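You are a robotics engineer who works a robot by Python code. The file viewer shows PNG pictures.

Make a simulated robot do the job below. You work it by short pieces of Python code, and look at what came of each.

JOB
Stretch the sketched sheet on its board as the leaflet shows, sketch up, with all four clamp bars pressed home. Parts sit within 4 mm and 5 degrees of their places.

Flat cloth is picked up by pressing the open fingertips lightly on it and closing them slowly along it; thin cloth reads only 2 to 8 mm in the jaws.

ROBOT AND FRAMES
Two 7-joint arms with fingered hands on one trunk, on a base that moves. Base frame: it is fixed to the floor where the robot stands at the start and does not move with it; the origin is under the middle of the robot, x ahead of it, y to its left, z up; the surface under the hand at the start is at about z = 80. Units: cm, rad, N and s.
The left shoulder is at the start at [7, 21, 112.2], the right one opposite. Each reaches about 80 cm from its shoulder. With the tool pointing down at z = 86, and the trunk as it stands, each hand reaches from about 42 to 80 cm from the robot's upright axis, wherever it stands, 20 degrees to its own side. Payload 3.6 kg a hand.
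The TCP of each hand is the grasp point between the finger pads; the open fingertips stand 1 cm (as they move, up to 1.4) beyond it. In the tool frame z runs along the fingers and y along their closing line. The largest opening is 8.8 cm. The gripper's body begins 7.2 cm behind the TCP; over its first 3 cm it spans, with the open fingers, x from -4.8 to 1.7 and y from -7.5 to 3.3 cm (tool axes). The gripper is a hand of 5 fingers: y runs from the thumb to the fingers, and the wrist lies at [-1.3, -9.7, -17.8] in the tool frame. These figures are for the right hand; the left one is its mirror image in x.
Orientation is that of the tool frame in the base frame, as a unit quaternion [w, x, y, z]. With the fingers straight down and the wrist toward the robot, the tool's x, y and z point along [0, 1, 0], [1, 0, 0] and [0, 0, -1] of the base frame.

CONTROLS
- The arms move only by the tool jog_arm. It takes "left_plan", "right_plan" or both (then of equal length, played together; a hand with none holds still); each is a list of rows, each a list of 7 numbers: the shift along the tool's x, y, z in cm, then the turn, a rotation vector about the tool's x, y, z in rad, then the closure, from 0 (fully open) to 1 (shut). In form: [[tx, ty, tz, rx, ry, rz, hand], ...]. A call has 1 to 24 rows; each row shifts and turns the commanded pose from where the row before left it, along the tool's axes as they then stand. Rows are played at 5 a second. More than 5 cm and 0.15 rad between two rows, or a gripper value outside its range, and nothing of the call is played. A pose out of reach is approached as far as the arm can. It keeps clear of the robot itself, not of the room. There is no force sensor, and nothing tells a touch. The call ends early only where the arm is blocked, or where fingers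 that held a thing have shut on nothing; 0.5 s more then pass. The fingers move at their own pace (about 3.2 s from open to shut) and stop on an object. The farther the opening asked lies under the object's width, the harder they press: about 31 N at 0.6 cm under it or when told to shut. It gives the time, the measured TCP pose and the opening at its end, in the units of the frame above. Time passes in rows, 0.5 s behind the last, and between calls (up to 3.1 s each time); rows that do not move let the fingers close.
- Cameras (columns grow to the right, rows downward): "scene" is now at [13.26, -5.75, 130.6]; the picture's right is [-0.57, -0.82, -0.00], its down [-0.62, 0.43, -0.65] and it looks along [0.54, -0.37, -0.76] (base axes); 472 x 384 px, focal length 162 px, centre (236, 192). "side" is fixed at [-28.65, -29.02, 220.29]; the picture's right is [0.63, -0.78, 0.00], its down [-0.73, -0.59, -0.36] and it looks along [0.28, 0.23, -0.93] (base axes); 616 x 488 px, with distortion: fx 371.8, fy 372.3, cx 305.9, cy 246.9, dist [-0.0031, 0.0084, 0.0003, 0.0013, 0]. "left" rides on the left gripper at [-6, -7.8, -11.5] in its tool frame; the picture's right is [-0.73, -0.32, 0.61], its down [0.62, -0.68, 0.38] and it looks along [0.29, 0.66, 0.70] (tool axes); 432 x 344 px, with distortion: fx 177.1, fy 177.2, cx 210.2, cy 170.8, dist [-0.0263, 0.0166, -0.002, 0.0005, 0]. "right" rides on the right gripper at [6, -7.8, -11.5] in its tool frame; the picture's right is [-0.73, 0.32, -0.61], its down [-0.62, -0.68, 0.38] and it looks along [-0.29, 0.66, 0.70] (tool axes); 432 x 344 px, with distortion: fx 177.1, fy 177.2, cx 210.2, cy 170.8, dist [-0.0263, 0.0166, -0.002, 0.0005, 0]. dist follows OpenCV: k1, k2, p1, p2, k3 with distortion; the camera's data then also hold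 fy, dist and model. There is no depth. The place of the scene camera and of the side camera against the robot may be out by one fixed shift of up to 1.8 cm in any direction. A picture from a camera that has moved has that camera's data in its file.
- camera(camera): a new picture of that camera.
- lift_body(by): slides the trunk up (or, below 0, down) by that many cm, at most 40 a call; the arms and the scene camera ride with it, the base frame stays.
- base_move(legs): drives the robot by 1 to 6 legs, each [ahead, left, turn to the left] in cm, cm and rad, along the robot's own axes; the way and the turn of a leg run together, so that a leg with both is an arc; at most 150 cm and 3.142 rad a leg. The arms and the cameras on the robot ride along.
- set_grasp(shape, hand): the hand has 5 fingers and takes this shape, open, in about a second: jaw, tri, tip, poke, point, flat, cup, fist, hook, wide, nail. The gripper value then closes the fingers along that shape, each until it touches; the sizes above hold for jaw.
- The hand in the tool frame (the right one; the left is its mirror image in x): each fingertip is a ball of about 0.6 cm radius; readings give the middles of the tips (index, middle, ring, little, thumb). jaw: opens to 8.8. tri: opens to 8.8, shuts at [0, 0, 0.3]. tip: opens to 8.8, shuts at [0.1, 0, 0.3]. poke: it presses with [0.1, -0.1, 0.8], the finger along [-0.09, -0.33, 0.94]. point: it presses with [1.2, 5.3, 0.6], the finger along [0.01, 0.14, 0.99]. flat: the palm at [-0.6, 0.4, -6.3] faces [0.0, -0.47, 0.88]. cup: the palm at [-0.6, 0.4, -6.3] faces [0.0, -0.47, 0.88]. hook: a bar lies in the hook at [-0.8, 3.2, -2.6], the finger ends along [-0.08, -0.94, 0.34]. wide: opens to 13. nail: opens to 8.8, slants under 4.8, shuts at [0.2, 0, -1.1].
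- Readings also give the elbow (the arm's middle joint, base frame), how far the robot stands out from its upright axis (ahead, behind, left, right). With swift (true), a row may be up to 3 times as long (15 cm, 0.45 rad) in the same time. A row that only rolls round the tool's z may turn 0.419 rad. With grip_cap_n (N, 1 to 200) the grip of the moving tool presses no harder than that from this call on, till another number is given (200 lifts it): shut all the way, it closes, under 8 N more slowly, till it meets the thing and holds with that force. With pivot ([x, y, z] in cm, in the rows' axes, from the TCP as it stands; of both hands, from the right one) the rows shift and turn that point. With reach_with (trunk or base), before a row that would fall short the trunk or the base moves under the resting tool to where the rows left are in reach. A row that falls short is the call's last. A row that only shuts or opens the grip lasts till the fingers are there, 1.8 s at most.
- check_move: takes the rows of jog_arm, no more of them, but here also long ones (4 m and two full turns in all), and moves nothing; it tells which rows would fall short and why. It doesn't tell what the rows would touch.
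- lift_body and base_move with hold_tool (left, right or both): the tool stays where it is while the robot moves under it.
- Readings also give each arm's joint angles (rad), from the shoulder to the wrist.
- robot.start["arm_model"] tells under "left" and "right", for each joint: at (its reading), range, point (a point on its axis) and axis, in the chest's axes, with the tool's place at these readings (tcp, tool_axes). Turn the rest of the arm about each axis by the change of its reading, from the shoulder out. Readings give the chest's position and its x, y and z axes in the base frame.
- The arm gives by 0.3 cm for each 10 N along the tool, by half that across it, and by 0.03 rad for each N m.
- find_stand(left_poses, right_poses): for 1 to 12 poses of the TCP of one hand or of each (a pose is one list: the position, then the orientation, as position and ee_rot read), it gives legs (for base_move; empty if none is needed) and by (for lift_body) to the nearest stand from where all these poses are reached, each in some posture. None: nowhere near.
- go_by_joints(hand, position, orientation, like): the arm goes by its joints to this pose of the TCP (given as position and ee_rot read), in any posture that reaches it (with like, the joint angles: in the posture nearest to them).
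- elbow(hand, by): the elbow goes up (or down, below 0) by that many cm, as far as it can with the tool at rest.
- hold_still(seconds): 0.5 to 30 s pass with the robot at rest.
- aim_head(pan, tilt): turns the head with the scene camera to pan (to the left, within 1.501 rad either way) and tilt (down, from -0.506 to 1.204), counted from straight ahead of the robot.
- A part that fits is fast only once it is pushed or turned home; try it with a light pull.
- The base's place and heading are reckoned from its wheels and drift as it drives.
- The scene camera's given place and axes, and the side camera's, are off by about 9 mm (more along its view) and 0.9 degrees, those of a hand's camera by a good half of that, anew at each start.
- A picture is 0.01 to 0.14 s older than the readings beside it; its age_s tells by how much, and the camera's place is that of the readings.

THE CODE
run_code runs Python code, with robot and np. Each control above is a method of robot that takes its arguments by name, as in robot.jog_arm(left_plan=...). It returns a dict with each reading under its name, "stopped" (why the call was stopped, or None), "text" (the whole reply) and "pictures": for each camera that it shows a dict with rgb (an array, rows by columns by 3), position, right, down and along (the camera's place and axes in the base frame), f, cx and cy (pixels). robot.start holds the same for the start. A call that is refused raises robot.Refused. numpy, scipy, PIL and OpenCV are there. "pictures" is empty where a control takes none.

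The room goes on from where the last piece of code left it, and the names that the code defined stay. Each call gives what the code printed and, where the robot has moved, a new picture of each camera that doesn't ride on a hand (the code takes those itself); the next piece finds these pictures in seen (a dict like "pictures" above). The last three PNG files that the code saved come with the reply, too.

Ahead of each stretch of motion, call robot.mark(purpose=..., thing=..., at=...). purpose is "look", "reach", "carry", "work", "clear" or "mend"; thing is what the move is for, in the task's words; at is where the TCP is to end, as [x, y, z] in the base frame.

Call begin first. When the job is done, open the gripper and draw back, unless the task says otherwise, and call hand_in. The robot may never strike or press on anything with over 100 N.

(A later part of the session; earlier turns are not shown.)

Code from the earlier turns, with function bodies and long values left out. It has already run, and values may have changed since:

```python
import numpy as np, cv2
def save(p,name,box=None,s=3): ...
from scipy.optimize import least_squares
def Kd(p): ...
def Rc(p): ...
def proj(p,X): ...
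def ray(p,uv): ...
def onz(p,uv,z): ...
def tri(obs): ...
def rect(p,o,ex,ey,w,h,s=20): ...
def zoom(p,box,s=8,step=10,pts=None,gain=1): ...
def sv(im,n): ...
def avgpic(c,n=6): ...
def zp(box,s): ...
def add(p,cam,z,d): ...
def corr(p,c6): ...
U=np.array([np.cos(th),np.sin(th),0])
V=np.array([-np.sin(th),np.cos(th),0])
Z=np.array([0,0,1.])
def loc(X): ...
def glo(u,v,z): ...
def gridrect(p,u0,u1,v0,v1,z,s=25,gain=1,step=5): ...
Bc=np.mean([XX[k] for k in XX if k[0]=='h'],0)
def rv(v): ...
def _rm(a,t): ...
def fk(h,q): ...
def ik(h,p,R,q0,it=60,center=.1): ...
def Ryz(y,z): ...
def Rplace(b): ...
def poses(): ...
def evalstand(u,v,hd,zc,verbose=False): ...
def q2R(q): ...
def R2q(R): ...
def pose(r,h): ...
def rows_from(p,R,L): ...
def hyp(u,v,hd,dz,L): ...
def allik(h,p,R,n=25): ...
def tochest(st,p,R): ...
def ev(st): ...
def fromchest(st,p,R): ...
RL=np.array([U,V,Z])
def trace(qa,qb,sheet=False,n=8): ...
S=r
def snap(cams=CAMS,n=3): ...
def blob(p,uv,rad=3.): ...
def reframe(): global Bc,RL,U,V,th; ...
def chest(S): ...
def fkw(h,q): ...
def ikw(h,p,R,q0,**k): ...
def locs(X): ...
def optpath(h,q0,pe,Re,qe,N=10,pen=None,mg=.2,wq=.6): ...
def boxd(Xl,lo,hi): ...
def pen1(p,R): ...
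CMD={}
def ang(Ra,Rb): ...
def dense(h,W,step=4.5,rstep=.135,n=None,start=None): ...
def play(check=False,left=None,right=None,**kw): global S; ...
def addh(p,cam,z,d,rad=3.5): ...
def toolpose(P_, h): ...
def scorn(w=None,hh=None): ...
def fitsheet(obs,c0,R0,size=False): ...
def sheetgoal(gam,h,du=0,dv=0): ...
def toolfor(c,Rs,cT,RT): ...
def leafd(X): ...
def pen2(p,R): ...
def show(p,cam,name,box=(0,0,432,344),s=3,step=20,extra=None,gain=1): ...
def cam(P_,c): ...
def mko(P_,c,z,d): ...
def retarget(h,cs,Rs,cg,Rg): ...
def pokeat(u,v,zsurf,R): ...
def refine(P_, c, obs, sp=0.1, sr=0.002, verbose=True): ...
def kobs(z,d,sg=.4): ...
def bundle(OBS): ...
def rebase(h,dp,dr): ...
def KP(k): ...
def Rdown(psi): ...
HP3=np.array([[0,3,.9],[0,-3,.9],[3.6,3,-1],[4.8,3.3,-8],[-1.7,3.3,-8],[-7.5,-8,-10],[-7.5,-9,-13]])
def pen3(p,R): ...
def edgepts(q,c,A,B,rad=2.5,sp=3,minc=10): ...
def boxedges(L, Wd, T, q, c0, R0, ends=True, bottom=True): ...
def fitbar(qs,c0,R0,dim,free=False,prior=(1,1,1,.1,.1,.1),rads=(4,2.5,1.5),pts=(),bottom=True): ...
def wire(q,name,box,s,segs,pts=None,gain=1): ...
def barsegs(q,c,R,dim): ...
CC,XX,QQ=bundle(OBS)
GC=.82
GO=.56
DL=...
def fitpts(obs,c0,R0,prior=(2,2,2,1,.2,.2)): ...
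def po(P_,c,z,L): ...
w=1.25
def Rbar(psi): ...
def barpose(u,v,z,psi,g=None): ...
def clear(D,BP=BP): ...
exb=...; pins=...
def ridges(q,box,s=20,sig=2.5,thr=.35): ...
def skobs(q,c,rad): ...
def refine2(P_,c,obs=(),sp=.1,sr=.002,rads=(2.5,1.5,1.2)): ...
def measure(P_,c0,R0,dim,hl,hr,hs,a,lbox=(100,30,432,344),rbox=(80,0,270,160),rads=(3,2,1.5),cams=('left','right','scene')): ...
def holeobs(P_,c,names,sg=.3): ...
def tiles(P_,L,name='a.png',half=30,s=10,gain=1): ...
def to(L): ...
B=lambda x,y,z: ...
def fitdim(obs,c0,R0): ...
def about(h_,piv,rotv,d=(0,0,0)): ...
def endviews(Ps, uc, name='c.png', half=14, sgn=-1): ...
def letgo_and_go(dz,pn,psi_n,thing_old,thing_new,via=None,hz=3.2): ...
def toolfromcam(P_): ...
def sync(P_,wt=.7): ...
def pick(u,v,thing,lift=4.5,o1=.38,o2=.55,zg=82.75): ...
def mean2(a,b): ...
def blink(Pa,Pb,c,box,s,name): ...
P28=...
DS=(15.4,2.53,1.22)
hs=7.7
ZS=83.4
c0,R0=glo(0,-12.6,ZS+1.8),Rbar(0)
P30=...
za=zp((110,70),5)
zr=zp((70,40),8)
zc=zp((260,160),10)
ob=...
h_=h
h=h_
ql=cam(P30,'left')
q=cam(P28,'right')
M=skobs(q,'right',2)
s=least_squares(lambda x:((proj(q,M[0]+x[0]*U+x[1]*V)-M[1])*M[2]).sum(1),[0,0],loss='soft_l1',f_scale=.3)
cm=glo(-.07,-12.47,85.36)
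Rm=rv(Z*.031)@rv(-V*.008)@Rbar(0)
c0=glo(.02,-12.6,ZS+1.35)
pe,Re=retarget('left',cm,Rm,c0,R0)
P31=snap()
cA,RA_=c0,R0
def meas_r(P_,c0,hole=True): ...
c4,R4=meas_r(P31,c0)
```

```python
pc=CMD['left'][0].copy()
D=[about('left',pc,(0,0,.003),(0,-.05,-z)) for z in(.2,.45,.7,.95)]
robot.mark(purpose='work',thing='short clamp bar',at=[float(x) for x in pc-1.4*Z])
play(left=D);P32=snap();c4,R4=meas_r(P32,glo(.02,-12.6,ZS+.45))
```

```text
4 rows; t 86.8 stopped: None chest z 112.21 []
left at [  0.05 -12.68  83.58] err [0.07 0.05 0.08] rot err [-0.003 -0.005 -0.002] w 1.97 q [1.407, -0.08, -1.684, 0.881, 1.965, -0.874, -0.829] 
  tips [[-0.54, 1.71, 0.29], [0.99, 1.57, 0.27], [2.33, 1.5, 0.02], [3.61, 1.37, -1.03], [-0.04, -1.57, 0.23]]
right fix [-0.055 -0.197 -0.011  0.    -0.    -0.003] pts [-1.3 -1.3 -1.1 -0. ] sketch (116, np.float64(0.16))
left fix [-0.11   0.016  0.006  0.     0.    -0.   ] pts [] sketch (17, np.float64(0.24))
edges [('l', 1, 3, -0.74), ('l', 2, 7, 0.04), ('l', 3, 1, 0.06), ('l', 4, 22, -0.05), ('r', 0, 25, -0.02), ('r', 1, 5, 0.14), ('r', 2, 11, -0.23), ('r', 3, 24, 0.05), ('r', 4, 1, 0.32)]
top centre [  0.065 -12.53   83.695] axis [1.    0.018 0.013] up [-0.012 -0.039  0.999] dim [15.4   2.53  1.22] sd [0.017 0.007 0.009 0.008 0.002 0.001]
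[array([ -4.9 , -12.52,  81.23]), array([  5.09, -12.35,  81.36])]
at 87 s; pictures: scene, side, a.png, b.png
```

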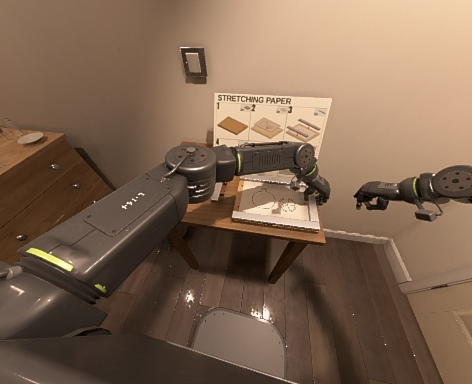

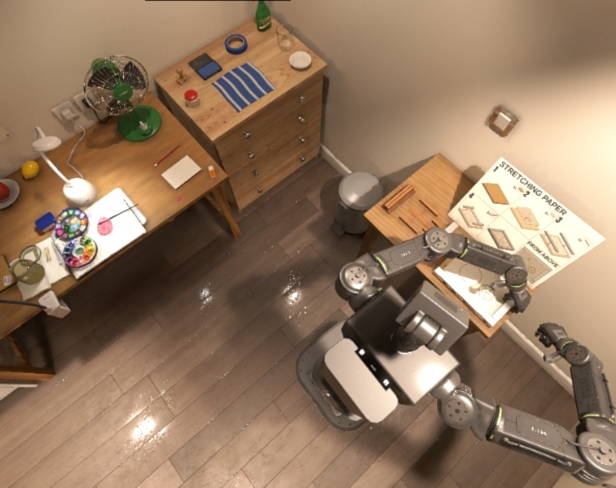

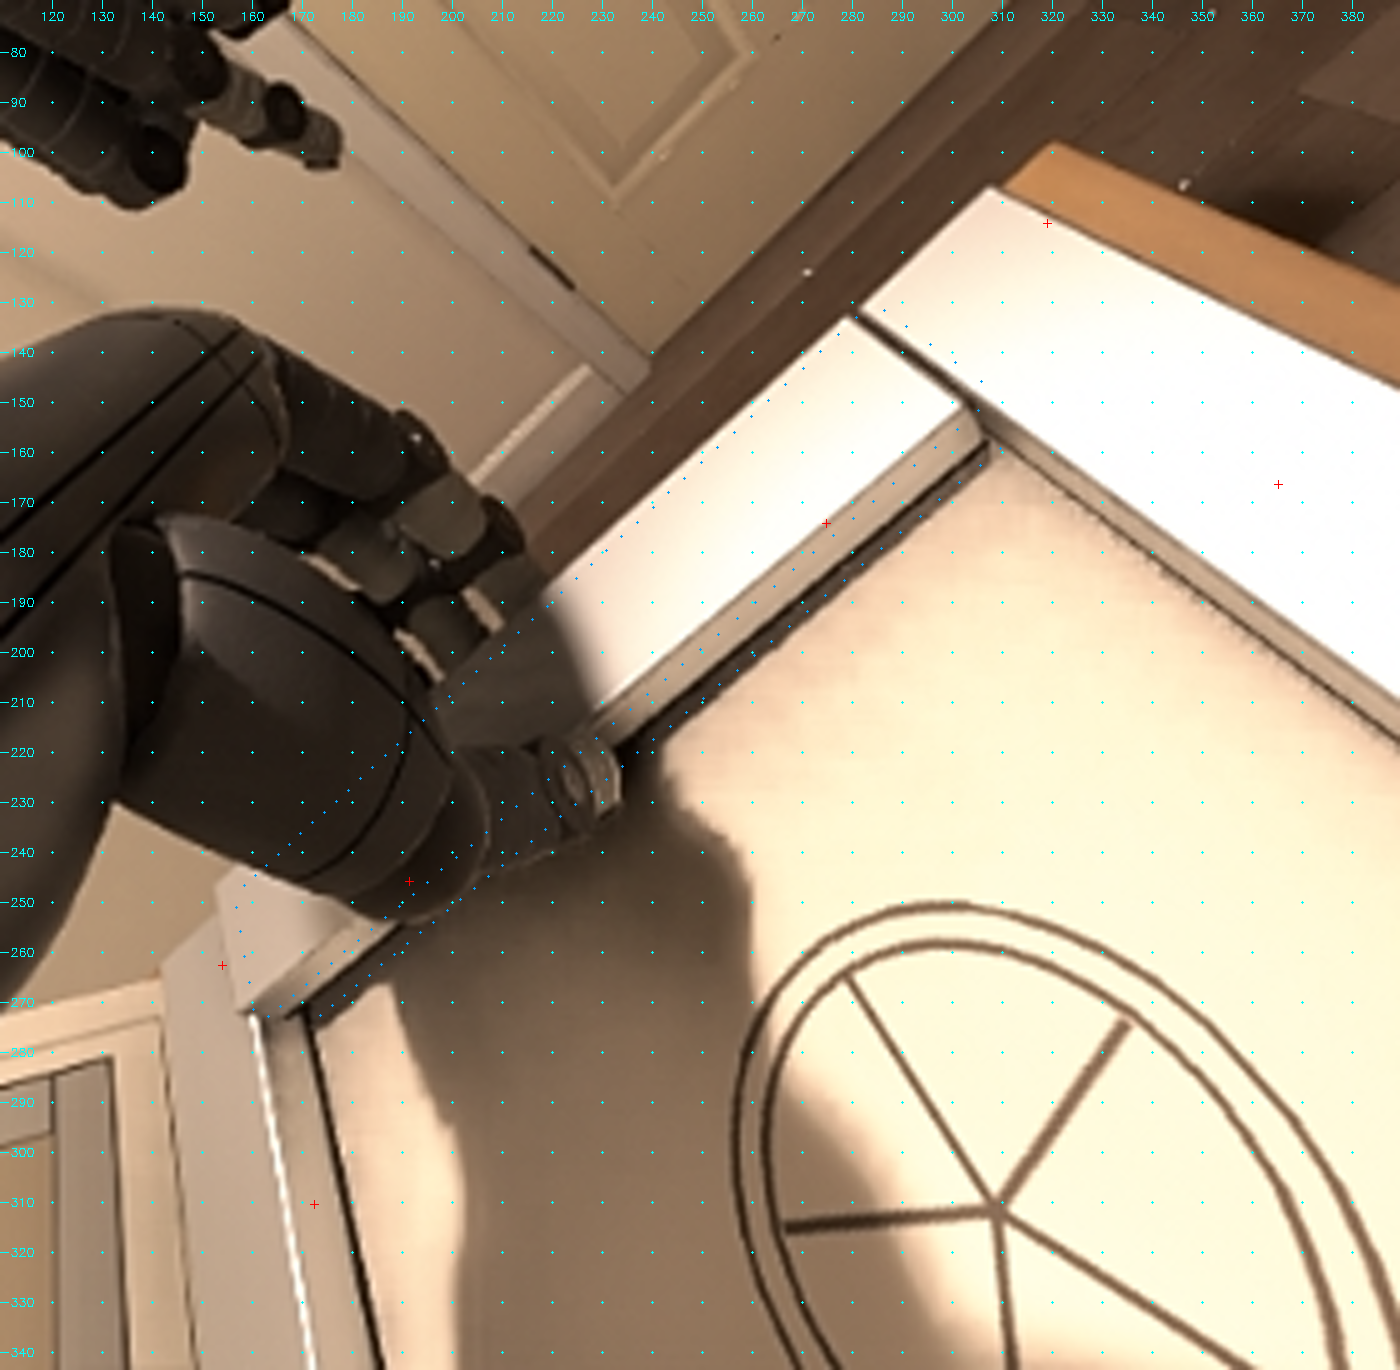

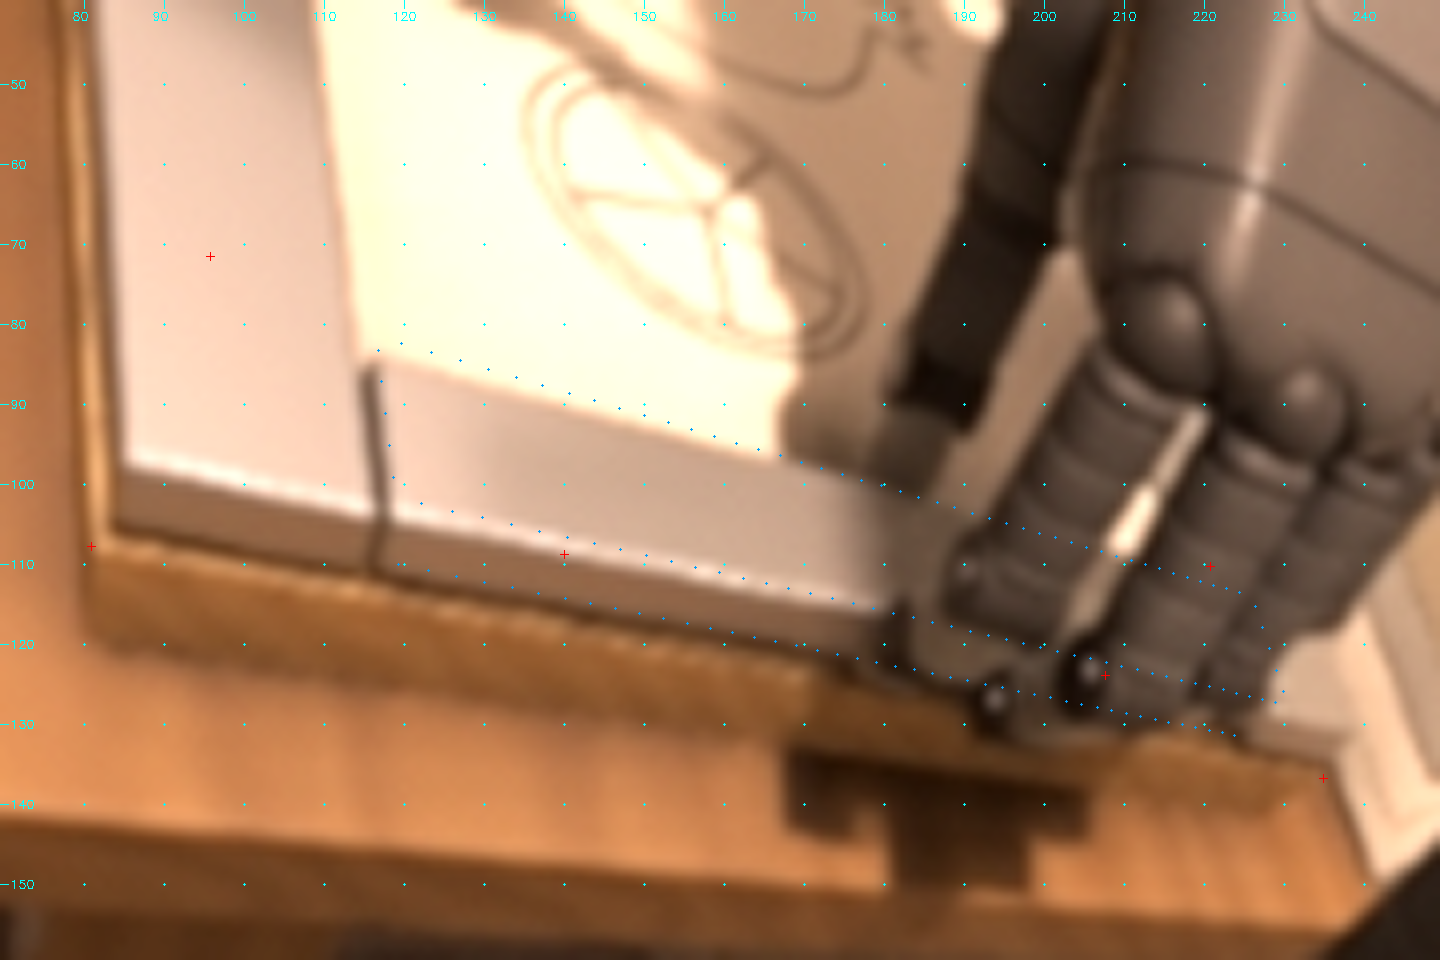

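```python
pc=CMD['left'][0].copy()
D=[about('left',pc,(0,.012,0),(-.03,0,-z)) for z in(.3,.6,.9,1.2,1.5)]
robot.mark(purpose='work',thing='short clamp bar',at=[float(x) for x in D[-1][0]])
play(left=D);P33=snap()
def meas_r(P_,c0,hole=True):
    refine2(P_,'right',holeobs(P28,'right',['hRn','hRf']));refine2(P_,'left',rads=(5,3,2,1.5,1.2))
    c4,R4=fitbar([(c,cam(P_,c)) for c in('left','right')],c0,R0,DS,rads=(2,1.5,1.2));print([loc(x).round(2) for x in pins(c4,R4,5)[1::2]])
    q=cam(P_,'left');wire(q,'a.png',(110,70,390,344),5,barsegs(q,c0,R0,DS),pts=exb)
    q=cam(P_,'right');wire(q,'b.png',(70,40,250,160),8,barsegs(q,c0,R0,DS),pts=exb,gain=1.3);return c4,R4
c4,R4=meas_r(P33,glo(.02,-12.6,ZS))
```

```text
5 rows; t 88.5 stopped: None chest z 112.18 []
left at [  0.06 -12.57  82.97] err [0.11 0.17 0.97] rot err [-0.006 -0.005  0.002] w 2.06 q [1.382, -0.099, -1.667, 0.829, 1.972, -0.892, -0.862] 
  tips [[-0.38, 1.56, 0.3], [0.94, 1.57, 0.32], [2.33, 1.5, 0.02], [3.61, 1.37, -1.03], [-0.04, -1.57, 0.23]]
right fix [-0.058 -0.129 -0.022 -0.001  0.001 -0.002] pts [-0.2 -0.5 -1.1  0.6] sketch (117, np.float64(0.16))
left fix [ 0.093 -0.014 -0.047 -0.    -0.001 -0.   ] pts [] sketch (85, np.float64(0.14))
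edges [('l', 0, 14, 0.04), ('l', 1, 7, -0.18), ('l', 2, 20, 0.04), ('l', 3, 5, 0.15), ('l', 4, 20, -0.09), ('r', 0, 20, 0.04), ('r', 1, 5, 0.38), ('r', 2, 24, -0.22), ('r', 3, 17, 0.69), ('r', 4, 1, 0.55)]
top centre [  0.167 -12.604  83.413] axis [1.    0.009 0.003] up [-0.003 -0.005  1.   ] dim [15.4   2.53  1.22] sd [0.01  0.006 0.008 0.006 0.002 0.001]
[array([ -4.82, -12.64,  81.  ]), array([  5.17, -12.54,  81.03])]
at 88 s; pictures: scene, side, a.png, b.png
```

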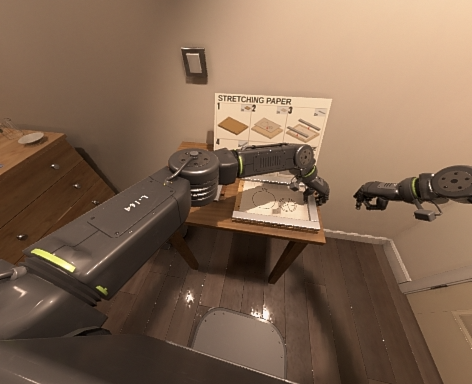

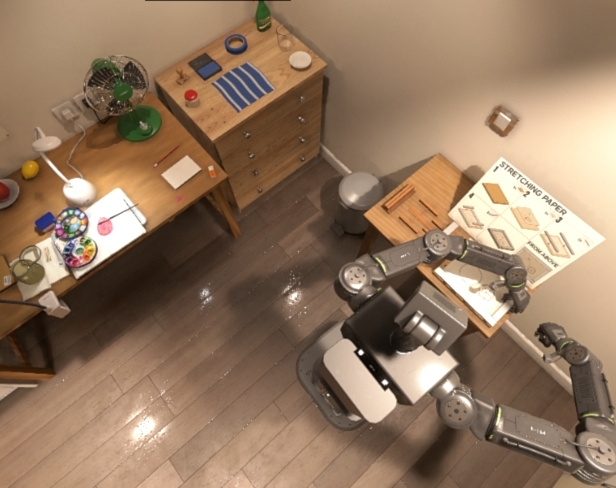

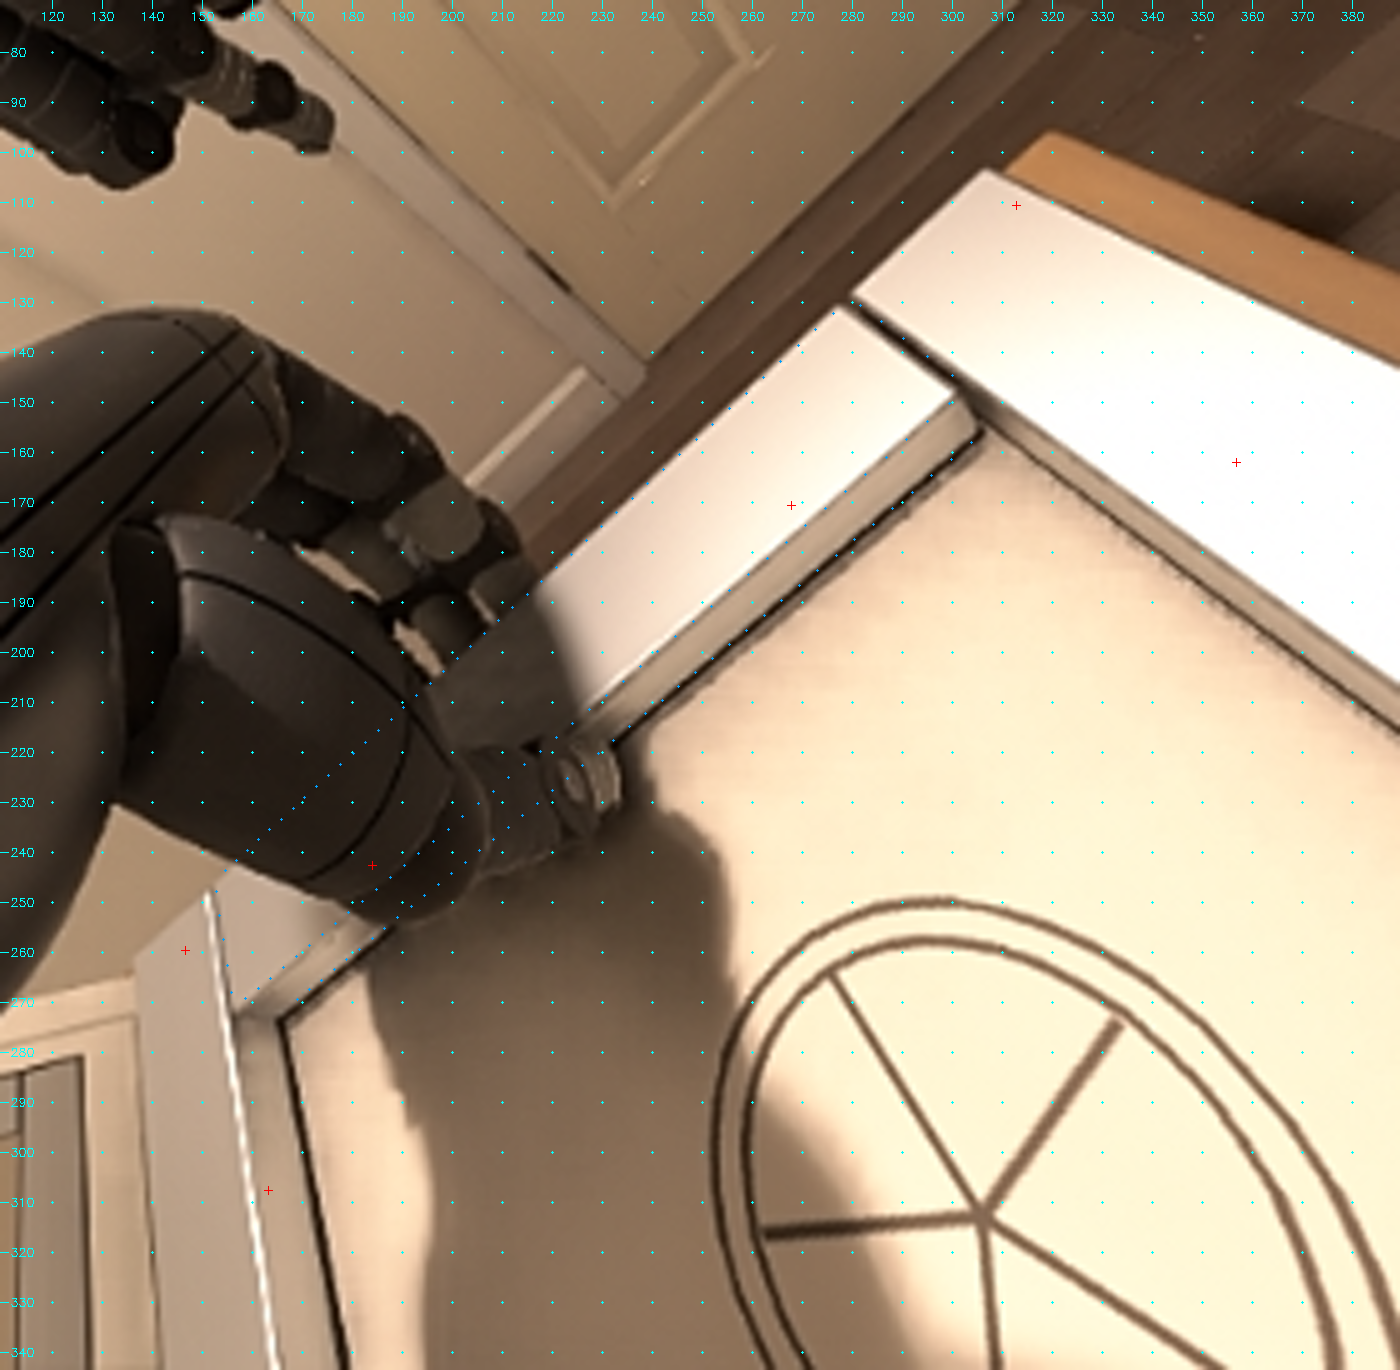

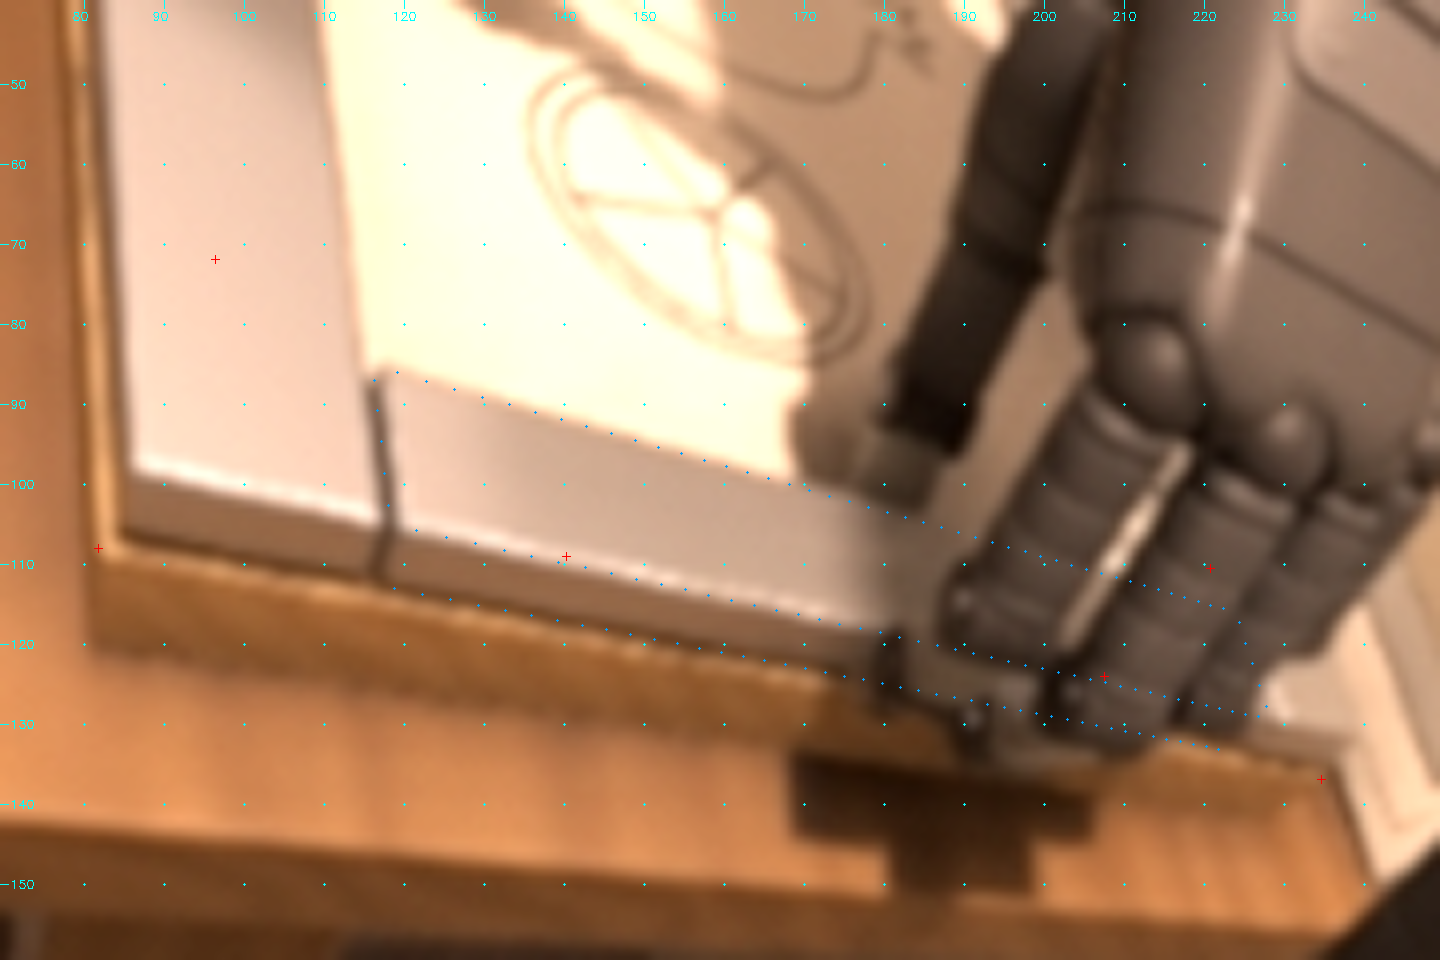

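```python
p_,R_,g_=CMD['left']
D=[(p_+Z*z,R_,g_) for z in(.5,1.,1.3,1.55)]
robot.mark(purpose='work',thing='short clamp bar',at=[float(x) for x in D[-1][0]])
play(left=D);P34=snap()
show(P34['left'],'left','a.png',(110,70,390,344),5,10,extra=[]);show(P34['right'],'right','b.png',(70,40,250,160),8,10,extra=[],gain=1.3)
blink(P33,P34,'right',(40,40,250,170),6,'c.png')
```

```text
4 rows; t 89.8 stopped: None chest z 112.25 []
left at [ -0.02 -12.62  83.44] err [ 0.03  0.12 -0.11] rot err [-0.004 -0.003 -0.   ] w 1.91 q [1.395, -0.086, -1.663, 0.86, 1.965, -0.897, -0.838] 
  tips [[-0.49, 1.73, 0.37], [0.94, 1.57, 0.32], [2.48, 1.41, 0.04], [3.61, 1.37, -1.03], [-0.09, -1.68, 0.22]]
at 90 s; pictures: scene, side, a.png, b.png, c.png
```

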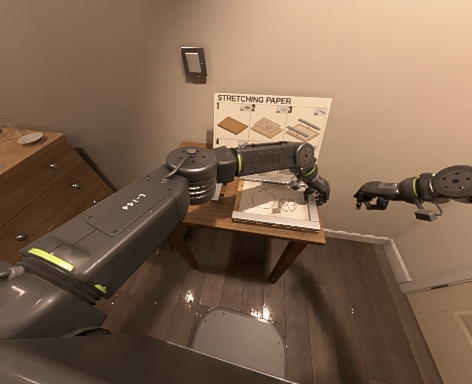

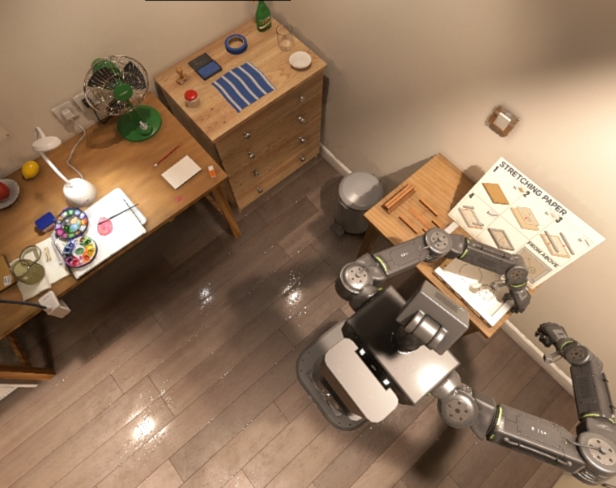

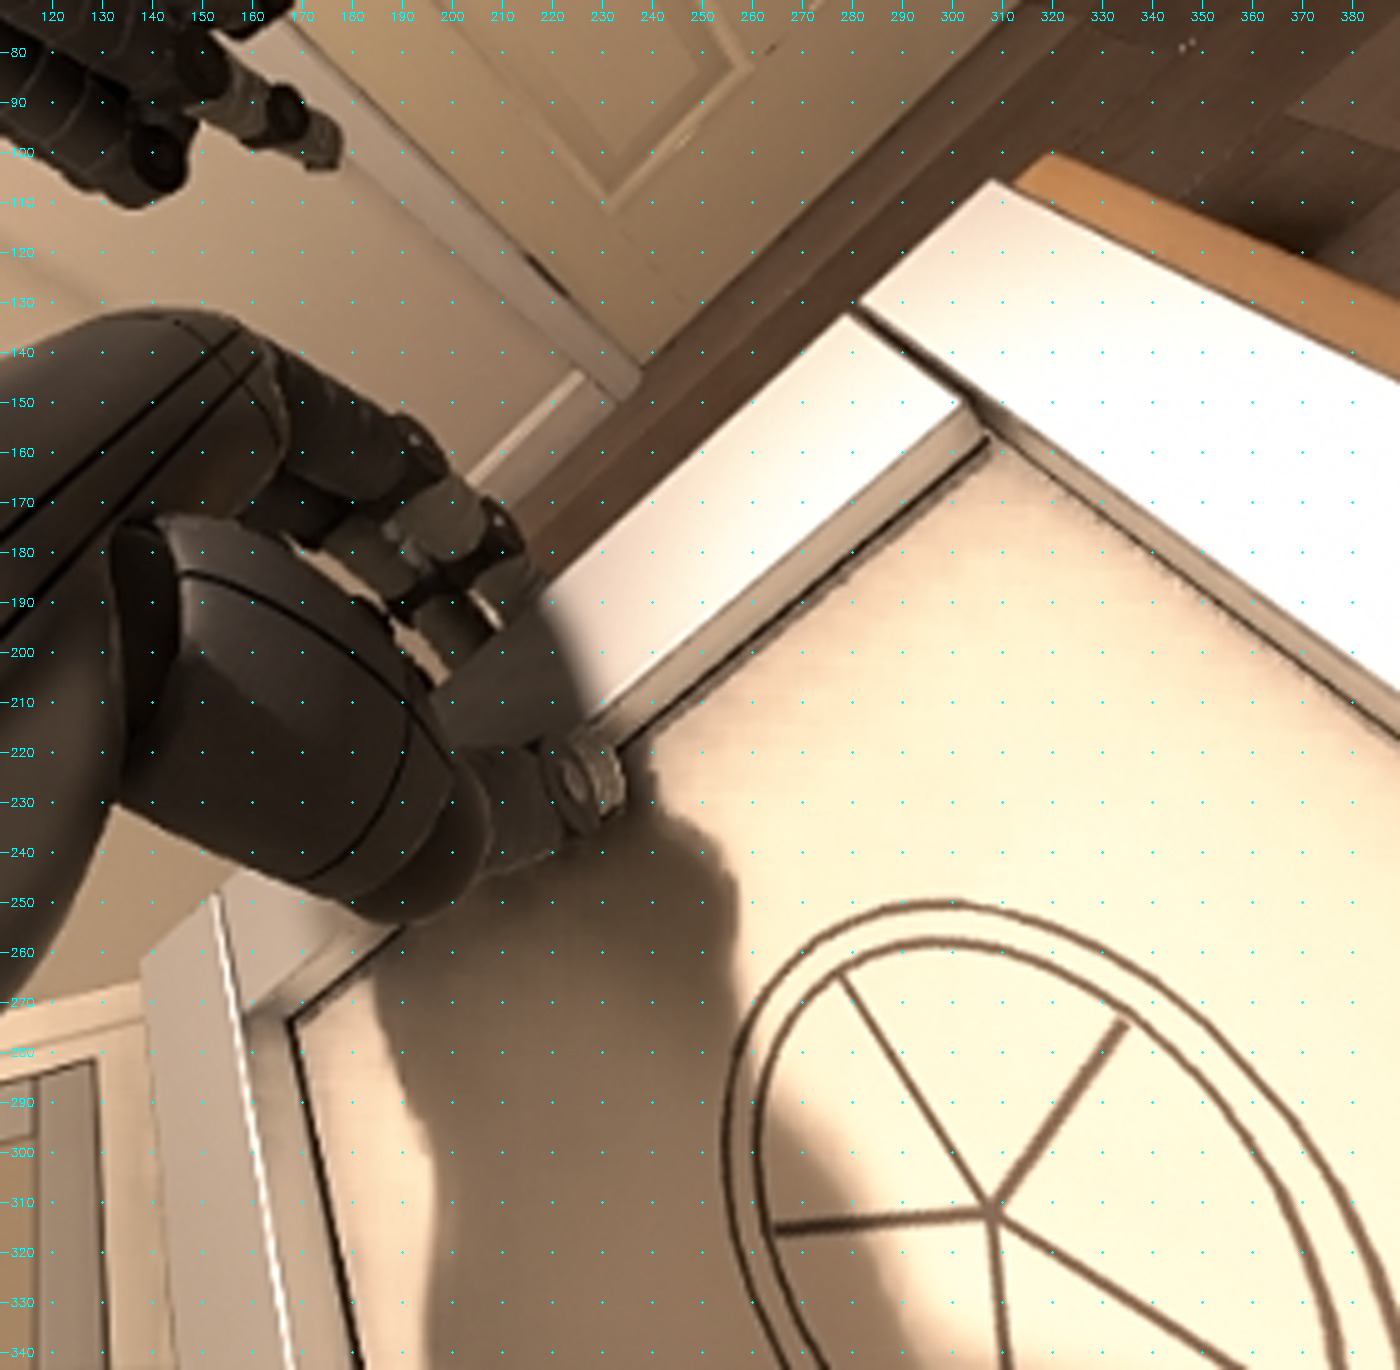

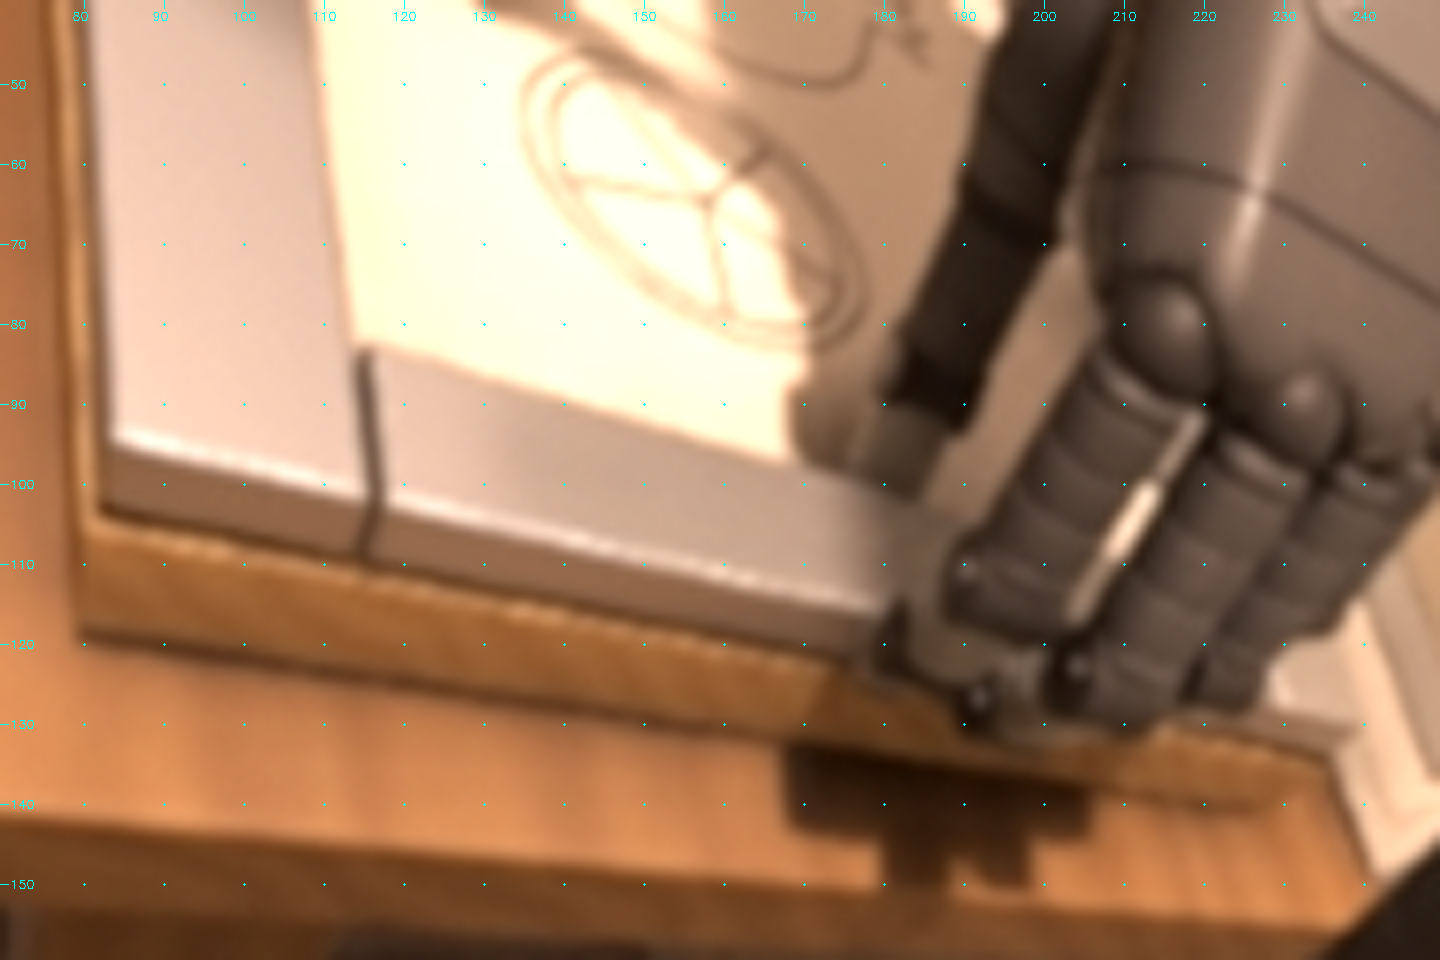

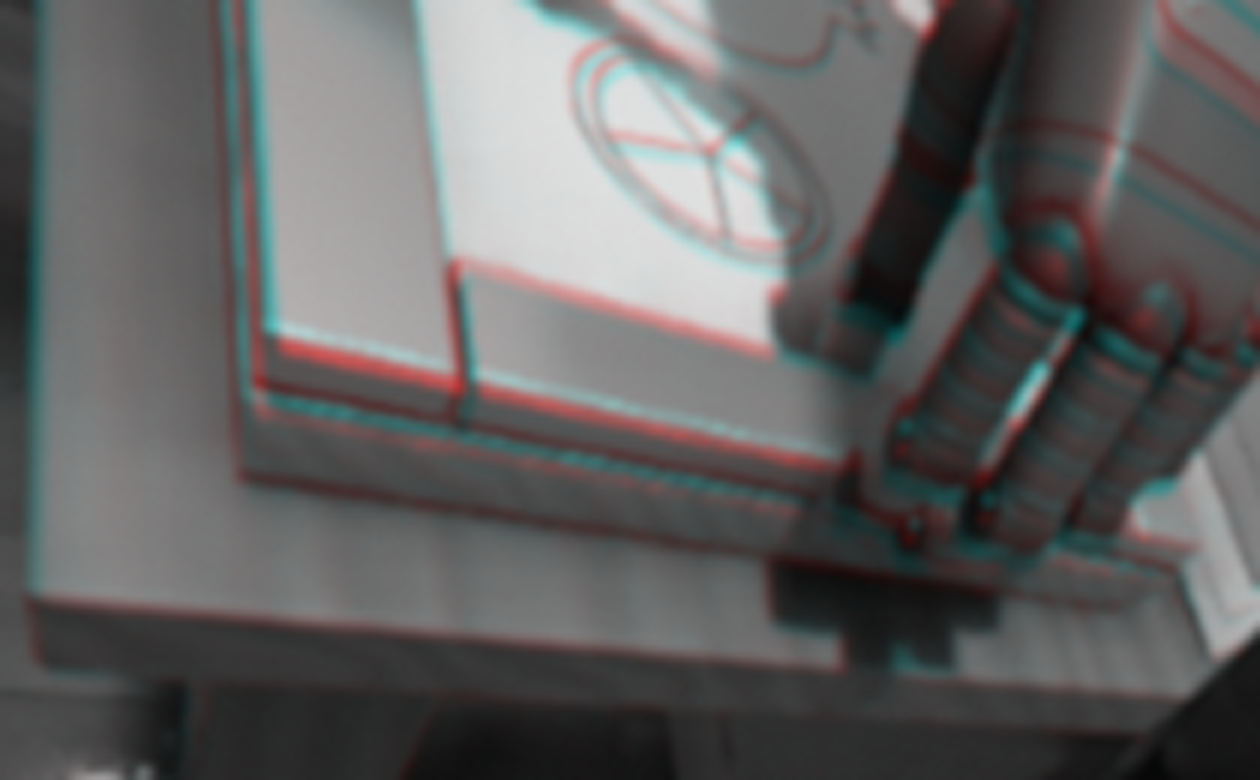

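```python
pD=glo(3.45-.1,21.4+.05,82.75)
D=letgo_and_go(.45,pD,-90,'','')
print([round(float(leafd(locs(p+HP3@R.T)).min()),1) for p,R,g in D])
if play(True,left=D):
    robot.mark(purpose='clear',thing='short clamp bar',at=[float(x) for x in D[3][0]]);play(left=D[:4])
    robot.mark(purpose='reach',thing='second short clamp bar',at=[float(x) for x in pD]);play(left=D[4:])
    P35=snap();ex=[KP(k) for k in XX if k[0] in 'DhP']
    show(P35['left'],'left','a.png',(100,20,432,320),4,10,extra=ex)
    refine2(P35,'left',holeobs(P35,'left',['hLn','hLf']))
    cB,RB=fitbar([('left',cam(P35,'left'))],glo(3.45,21.4,82.9),RL.T,DS,prior=(1,1,.03,.001,.001,.1),rads=(3,2,1.5));sync(P35)
```

```text
[10.1, 9.9, 9.9, 10.7, 11.8, 11.5, 11.1, 10.7, 10.3, 9.9, 9.4, 8.3]
12 rows: every row is in reach
4 rows; t 91.9 stopped: None chest z 112.04 []
left at [ -0.06 -12.63  84.75] err [-0.01  0.1   0.15] rot err [-0.006 -0.001 -0.   ] w 3.86 q [1.414, -0.075, -1.651, 0.885, 1.957, -0.911, -0.815] 
  tips [[-0.59, 2.49, 0.37], [0.88, 2.57, 0.32], [2.28, 2.52, -0.02], [3.61, 2.74, -0.96], [0.0, -2.55, 0.19]]
8 rows; t 94.8 stopped: None chest z 112.1 []
left at [ 3.15 21.62 85.88] err [-0.2   0.17 -0.07] rot err [-0.002 -0.002  0.003] w 3.86 q [1.422, 0.787, -1.597, 1.346, 2.084, -1.086, -1.147] 
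  tips [[-0.59, 2.49, 0.37], [0.88, 2.57, 0.32], [2.28, 2.52, -0.02], [3.61, 2.74, -0.96], [0.0, -2.55, 0.19]]
left fix [-0.052  0.008 -0.058 -0.001  0.001 -0.   ] pts [0.1 0.6] sketch (78, np.float64(0.17))
edges [('l', 0, 16, -0.08), ('l', 1, 7, -0.0), ('l', 2, 20, 0.05), ('l', 4, 20, 0.01)]
top centre [ 3.674 21.523 82.912] axis [ 1.     0.002 -0.   ] up [0. 0. 1.] dim [15.4   2.53  1.22] sd [0.012 0.015 0.027 0.001 0.001 0.002]
tool: cam [ 3.15  21.535 85.948] read [ 3.148 21.624 85.88 ] cmd [ 3.35 21.45 85.95]
at 95 s; pictures: scene, side, a.png
```

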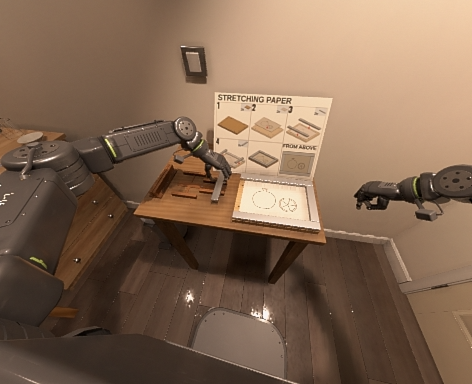

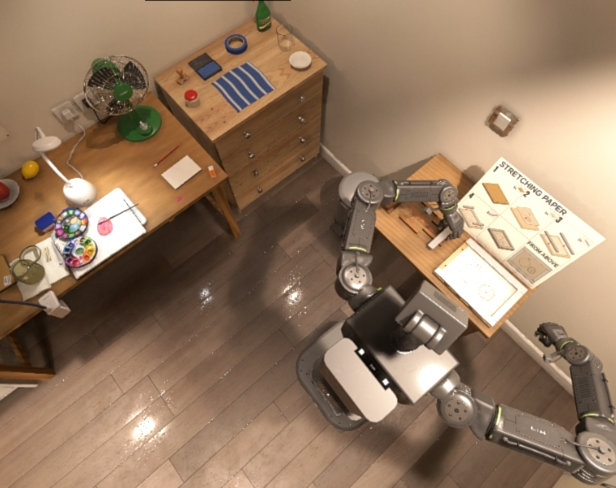

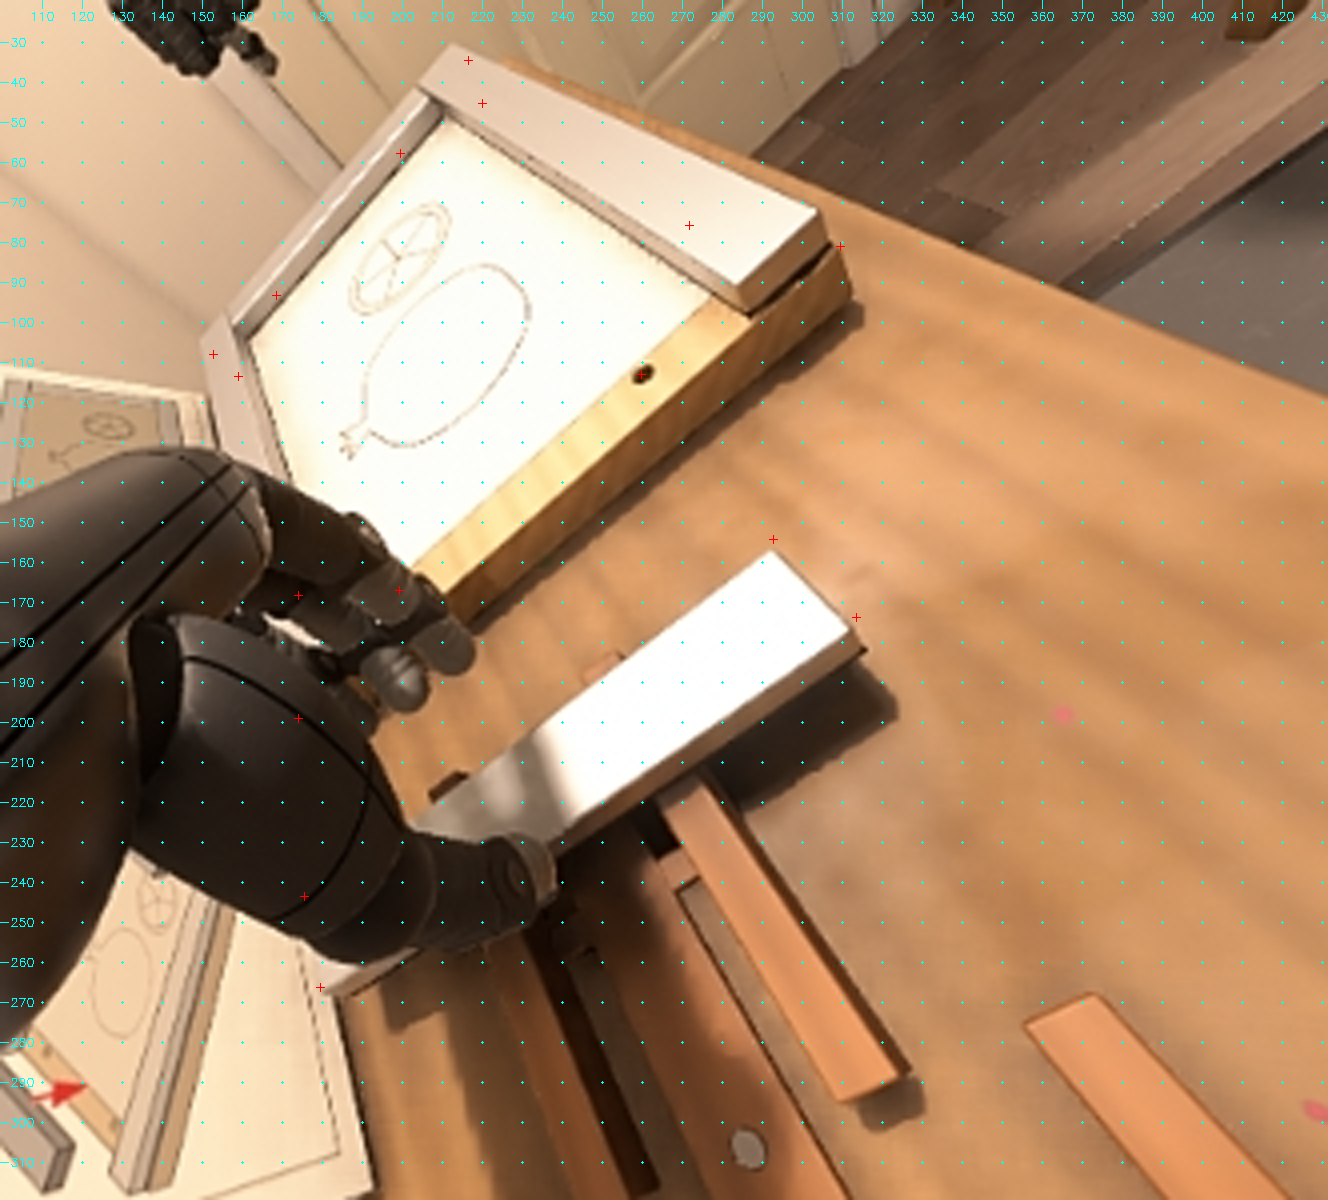

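```python
u_,v_,_=loc(cB);R=Rdown(-90);pg=glo(u_-.1,v_+.08,82.75)
D=dense('left',[(pg,R,GO)],n=3)+[(pg,R,GO),(pg,R,GC),(pg,R,GC)]
Rh=Rdown(-93.3);ph=glo(-.1,12.64,ZS+1.8-.15)
D2=[(pg+Z*.6,R,GC),(pg+Z*2,R,GC)];D2+=dense('left',[(glo(2.8,20.3,86.3),R,GC),(glo(.3,14.5,86.1),Rh,GC),(ph,Rh,GC)],step=2.4,start=D2[-1])
if play(True,left=D+D2+[(ph-3*Z,Rh,GC)]):
    robot.mark(purpose='reach',thing='second short clamp bar',at=[float(x) for x in pg]);play(left=D)
    if S['left_gripper_width']>1.68 and not S['stopped']:
        robot.mark(purpose='carry',thing='second short clamp bar',at=[float(x) for x in ph-1.8*Z]);play(left=D2)
    P36=snap();c0,R0=glo(0,12.6,ZS+1.8),Rbar(0);cA,RA_=c0,R0
    refine2(P36,'left',rads=(3,2,1.5));refine2(P36,'right');refine2(P36,'scene')
    q=cam(P36,'left');wire(q,'a.png',(110,30,390,320),5,barsegs(q,c0,R0,DS),pts=exb)
    q=cam(P36,'right');wire(q,'b.png',(110,0,230,60),10,barsegs(q,c0,R0,DS),pts=exb+pins(c0,R0,5),gain=1.4)
    q=cam(P36,'scene');wire(q,'c.png',(205,150,290,235),11,barsegs(q,c0,R0,DS),pts=exb)
```

```text
14 rows: every row is in reach
6 rows; t 97.7 stopped: None chest z 112.1 []
left at [ 3.64 21.6  82.73] err [ 0.07 -0.01 -0.02] rot err [-0.002 -0.002  0.003] w 1.72 q [1.356, 0.749, -1.587, 1.269, 2.079, -1.063, -1.21] 
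  tips [[-0.4, 1.71, 0.38], [1.06, 1.61, 0.35], [2.3, 1.46, 0.04], [3.59, 1.23, -0.91], [-0.22, -1.66, 0.21]]
7 rows; t 99.8 stopped: None chest z 112.12 []
left at [ 0.06 12.54 85.03] err [ 0.16 -0.1  -0.02] rot err [-0.004 -0.002  0.004] w 1.94 q [1.422, 0.667, -1.632, 1.48, 1.988, -0.967, -0.958] 
  tips [[-0.52, 1.59, 0.36], [1.06, 1.61, 0.35], [2.3, 1.46, 0.04], [3.59, 1.23, -0.91], [0.0, -1.72, 0.18]]
left fix [-0.008  0.043 -0.013  0.     0.     0.   ] pts [] sketch (104, np.float64(0.17))
right fix [ 0.082 -0.07  -0.013 -0.001 -0.001 -0.001] pts [] sketch (121, np.float64(0.11))
scene fix [-0.024 -0.032  0.011 -0.001  0.001  0.   ] pts [] sketch (163, np.float64(0.18))
at 100 s; pictures: scene, side, a.png, b.png, c.png
```

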